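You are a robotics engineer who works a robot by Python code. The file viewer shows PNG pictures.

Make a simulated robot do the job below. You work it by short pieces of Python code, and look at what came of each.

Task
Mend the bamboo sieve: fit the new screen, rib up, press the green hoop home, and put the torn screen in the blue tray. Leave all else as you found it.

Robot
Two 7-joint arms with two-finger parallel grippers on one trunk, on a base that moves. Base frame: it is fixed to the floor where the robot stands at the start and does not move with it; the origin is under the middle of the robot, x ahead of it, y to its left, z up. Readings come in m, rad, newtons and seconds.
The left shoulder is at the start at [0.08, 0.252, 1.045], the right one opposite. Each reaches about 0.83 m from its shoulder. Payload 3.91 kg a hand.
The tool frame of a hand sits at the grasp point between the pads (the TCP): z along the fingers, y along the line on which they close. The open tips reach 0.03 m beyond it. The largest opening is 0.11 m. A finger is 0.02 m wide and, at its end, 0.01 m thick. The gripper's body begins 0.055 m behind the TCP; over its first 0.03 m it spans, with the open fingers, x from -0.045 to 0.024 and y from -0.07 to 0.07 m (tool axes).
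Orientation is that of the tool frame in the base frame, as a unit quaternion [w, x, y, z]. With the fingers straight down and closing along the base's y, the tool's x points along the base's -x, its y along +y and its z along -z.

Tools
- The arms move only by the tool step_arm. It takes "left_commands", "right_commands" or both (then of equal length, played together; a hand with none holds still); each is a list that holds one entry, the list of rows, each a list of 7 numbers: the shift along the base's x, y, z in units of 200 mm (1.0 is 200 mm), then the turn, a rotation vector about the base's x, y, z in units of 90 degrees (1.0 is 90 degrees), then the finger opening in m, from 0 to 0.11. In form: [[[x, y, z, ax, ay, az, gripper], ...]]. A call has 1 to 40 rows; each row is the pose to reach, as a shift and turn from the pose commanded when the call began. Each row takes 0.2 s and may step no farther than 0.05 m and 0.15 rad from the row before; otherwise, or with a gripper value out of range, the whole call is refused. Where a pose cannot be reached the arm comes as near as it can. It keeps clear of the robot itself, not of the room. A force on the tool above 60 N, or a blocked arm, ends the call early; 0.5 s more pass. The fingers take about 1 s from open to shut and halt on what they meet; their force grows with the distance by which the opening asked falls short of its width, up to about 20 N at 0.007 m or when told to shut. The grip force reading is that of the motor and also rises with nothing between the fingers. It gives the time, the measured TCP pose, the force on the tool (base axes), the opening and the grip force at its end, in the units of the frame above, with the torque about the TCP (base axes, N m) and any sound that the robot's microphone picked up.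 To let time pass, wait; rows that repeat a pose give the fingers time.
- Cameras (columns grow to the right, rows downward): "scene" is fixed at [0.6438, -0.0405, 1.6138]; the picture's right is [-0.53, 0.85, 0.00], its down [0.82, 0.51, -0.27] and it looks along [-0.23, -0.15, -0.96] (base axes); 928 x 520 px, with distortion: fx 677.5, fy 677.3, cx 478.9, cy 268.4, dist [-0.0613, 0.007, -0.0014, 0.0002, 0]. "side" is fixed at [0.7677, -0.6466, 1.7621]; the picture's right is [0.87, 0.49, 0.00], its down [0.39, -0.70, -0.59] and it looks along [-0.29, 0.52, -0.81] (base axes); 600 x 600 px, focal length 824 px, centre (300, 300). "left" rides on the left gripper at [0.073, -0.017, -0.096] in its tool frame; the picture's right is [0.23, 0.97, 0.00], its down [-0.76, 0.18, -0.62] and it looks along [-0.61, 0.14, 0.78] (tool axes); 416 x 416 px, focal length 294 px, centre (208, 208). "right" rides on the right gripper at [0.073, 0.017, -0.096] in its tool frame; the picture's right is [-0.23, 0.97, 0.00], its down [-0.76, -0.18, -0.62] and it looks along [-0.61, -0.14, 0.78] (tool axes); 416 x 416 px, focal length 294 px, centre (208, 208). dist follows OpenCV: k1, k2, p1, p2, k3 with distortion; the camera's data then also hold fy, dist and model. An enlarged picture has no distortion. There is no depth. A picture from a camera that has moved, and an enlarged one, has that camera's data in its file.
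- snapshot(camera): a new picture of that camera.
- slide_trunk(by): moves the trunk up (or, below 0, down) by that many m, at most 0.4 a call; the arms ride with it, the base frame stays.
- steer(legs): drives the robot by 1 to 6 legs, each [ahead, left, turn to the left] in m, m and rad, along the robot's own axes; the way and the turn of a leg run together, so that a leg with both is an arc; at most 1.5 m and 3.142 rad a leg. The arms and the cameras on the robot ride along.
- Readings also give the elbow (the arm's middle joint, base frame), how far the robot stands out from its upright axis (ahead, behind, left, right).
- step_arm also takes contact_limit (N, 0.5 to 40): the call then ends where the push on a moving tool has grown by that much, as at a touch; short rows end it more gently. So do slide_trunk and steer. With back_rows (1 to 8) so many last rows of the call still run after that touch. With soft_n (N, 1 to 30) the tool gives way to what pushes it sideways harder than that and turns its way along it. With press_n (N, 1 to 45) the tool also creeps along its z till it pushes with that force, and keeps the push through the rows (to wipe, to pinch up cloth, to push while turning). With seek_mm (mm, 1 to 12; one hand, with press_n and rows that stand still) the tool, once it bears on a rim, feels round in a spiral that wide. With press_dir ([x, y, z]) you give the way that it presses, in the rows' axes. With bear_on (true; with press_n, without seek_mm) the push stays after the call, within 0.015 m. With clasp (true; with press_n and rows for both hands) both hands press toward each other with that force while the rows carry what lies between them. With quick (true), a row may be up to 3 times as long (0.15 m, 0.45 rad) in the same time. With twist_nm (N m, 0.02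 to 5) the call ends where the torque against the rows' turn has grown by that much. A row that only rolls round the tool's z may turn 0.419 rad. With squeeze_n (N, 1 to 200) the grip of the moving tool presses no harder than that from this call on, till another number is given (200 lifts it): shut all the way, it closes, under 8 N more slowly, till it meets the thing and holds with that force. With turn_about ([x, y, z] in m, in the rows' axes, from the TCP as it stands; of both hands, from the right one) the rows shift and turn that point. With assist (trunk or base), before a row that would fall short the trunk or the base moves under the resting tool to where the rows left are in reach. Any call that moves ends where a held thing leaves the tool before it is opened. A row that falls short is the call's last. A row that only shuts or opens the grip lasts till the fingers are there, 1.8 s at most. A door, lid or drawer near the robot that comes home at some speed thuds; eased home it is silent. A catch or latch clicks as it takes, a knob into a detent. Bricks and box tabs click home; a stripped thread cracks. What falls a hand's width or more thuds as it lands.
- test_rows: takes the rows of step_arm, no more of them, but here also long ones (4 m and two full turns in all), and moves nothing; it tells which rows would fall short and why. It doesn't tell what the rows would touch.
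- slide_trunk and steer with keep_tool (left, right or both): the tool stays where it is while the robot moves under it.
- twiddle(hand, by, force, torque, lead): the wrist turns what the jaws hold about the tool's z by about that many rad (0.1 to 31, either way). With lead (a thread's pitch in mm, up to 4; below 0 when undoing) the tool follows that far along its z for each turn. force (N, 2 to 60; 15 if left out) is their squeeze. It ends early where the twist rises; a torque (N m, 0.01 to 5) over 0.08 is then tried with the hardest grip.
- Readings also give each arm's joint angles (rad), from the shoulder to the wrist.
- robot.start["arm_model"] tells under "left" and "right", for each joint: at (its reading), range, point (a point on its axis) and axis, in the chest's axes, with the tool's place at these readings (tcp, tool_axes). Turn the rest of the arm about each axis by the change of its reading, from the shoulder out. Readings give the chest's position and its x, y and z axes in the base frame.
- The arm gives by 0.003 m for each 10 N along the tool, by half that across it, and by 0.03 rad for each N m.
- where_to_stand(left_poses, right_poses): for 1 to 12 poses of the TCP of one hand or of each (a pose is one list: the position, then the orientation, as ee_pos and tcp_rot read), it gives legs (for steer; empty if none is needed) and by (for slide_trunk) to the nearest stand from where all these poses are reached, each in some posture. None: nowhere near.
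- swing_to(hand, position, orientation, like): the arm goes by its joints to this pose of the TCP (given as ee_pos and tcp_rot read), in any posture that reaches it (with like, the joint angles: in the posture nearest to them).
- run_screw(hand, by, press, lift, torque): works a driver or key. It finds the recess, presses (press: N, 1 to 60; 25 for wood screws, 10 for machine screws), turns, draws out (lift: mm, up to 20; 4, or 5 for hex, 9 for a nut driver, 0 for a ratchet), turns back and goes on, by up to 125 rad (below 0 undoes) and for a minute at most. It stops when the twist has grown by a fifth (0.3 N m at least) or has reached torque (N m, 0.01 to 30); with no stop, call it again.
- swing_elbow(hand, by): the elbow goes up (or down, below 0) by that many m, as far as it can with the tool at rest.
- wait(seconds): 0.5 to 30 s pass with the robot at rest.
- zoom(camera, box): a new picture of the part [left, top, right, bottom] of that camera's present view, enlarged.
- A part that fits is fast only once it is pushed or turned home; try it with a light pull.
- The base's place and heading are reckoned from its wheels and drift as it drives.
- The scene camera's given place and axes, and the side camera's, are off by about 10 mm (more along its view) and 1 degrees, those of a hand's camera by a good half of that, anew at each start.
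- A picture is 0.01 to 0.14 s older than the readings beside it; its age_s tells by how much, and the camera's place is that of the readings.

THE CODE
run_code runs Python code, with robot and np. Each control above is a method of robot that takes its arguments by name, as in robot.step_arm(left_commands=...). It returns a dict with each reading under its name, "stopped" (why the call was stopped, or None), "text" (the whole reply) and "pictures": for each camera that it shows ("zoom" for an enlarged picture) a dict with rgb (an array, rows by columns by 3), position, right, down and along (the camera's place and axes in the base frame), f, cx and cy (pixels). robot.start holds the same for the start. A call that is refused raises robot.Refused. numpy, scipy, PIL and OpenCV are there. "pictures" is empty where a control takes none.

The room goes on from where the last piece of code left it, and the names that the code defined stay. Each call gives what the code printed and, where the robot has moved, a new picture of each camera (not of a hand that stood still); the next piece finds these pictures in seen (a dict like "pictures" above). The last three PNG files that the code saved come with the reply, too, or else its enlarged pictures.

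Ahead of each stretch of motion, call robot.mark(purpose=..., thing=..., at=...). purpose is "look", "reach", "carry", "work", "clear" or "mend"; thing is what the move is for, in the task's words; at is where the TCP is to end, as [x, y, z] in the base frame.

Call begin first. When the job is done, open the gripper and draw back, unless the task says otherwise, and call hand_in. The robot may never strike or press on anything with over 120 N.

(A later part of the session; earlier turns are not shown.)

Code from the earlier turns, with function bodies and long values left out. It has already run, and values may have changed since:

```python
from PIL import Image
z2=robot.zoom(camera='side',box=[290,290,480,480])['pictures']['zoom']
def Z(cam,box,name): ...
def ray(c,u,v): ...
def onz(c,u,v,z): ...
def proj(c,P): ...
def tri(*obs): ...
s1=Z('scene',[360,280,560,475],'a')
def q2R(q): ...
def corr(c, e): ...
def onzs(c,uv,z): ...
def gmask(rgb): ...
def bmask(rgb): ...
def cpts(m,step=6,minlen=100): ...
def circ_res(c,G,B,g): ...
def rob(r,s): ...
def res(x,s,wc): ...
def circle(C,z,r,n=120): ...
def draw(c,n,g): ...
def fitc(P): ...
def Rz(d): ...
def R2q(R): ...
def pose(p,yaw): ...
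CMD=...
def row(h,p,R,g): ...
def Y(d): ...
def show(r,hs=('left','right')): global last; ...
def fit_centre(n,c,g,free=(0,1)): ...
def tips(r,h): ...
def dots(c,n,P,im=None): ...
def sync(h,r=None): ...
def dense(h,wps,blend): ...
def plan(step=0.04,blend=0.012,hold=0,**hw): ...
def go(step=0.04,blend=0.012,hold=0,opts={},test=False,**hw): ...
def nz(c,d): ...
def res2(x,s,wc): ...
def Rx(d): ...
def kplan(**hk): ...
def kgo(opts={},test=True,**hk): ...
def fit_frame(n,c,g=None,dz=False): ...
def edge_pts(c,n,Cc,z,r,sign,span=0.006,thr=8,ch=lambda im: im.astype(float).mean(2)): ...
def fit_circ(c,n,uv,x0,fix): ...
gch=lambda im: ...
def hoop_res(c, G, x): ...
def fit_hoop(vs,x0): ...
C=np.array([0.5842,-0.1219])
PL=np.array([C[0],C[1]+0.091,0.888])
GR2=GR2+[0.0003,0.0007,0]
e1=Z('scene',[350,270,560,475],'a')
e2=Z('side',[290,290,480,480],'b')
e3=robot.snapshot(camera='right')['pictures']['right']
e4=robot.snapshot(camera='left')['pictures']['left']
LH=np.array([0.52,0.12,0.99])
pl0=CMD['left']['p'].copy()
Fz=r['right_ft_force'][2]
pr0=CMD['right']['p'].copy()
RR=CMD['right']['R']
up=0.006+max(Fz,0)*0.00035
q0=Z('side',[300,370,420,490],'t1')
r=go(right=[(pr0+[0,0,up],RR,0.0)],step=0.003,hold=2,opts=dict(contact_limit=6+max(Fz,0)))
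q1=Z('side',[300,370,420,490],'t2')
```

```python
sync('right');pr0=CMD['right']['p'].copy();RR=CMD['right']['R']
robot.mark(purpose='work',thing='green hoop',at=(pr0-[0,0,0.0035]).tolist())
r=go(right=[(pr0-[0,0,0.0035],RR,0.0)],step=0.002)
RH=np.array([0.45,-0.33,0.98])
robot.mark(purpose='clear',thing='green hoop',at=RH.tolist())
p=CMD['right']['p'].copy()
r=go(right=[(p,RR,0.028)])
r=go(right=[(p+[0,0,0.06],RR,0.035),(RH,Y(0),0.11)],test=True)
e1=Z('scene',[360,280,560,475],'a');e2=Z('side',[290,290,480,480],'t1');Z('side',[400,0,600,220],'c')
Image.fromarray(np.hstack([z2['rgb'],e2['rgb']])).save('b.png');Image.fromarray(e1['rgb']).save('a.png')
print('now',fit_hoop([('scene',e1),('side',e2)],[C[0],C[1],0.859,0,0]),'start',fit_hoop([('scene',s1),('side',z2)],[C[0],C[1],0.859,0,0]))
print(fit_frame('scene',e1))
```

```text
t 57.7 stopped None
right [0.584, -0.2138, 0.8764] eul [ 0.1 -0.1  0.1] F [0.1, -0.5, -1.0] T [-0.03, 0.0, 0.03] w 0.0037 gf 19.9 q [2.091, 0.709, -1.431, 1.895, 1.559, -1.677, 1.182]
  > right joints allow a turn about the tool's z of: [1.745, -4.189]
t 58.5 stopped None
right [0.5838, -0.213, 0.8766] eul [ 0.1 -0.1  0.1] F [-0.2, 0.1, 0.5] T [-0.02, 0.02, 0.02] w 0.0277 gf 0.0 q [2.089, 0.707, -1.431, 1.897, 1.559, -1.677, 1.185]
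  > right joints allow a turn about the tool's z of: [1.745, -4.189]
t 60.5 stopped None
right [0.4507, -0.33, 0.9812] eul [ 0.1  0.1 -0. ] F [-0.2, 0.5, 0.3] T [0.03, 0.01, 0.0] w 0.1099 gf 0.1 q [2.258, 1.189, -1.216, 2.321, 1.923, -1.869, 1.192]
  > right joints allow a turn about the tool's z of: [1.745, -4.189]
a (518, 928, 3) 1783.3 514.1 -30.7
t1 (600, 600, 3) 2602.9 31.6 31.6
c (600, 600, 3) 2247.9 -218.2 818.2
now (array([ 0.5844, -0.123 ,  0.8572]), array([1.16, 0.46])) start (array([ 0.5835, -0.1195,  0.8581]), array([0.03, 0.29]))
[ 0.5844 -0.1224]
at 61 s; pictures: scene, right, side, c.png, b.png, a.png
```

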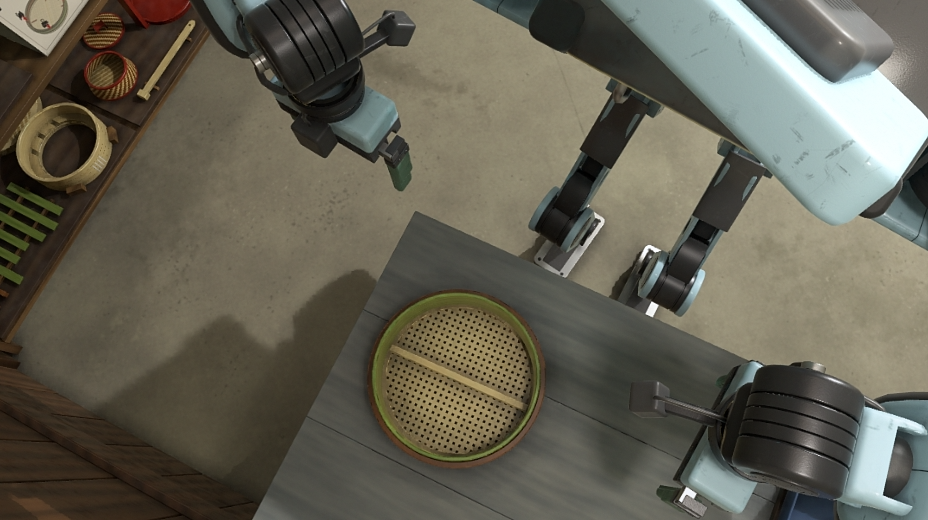

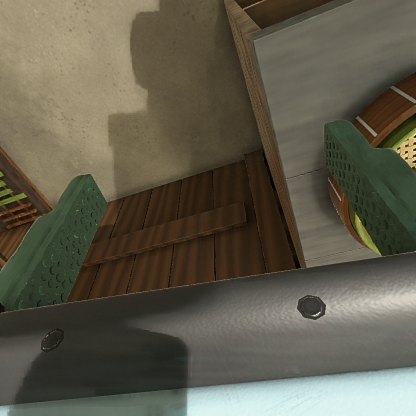

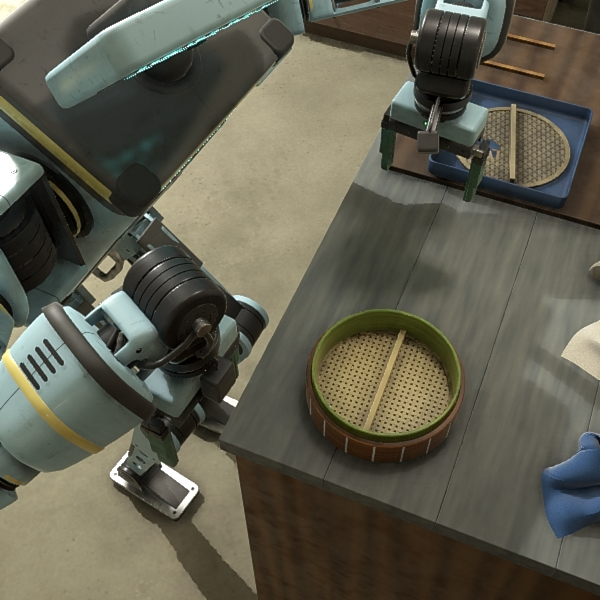

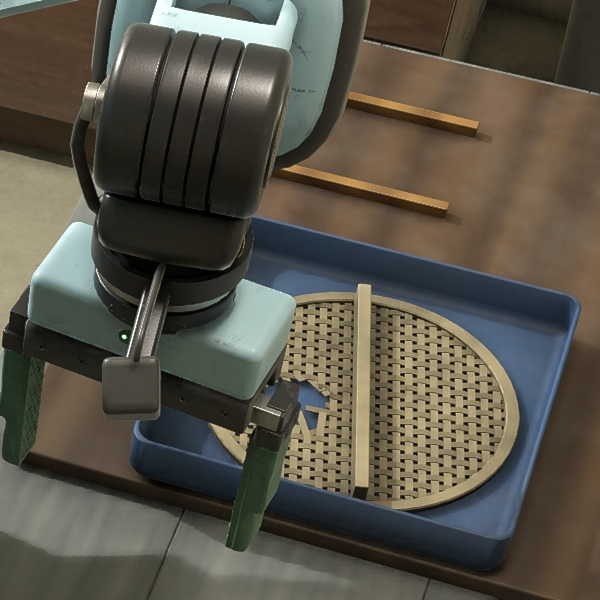

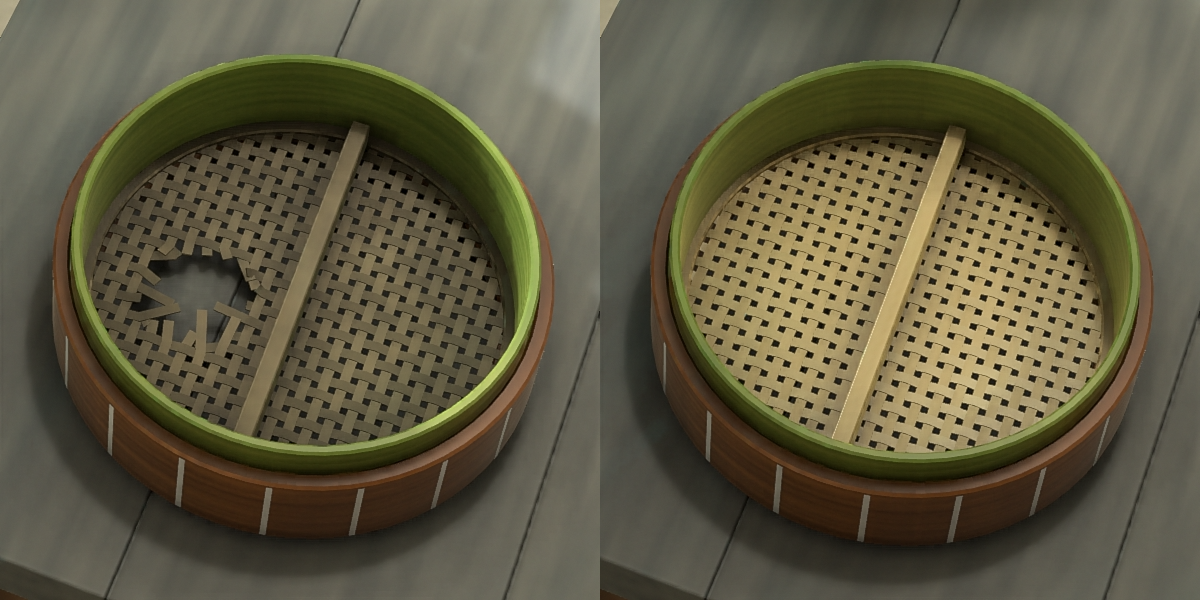

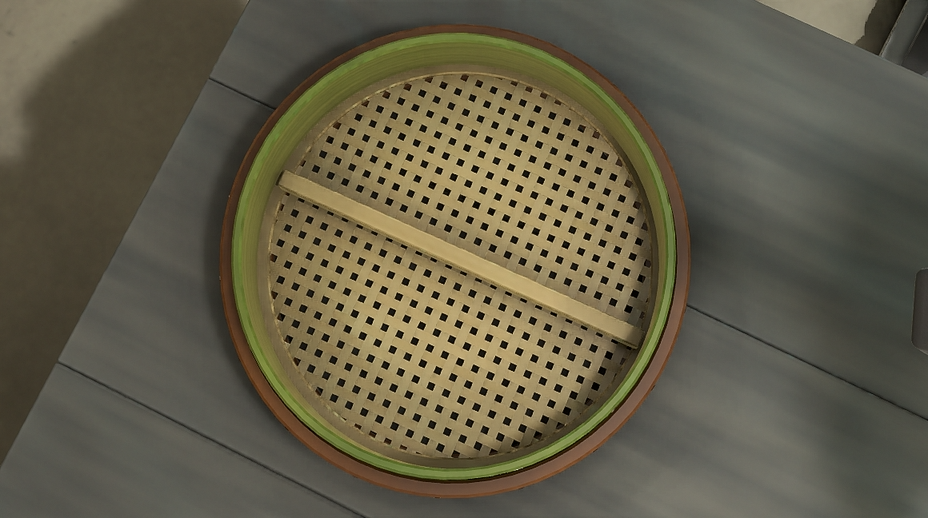

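Request:
hand_in()

```text
Handed in.
```

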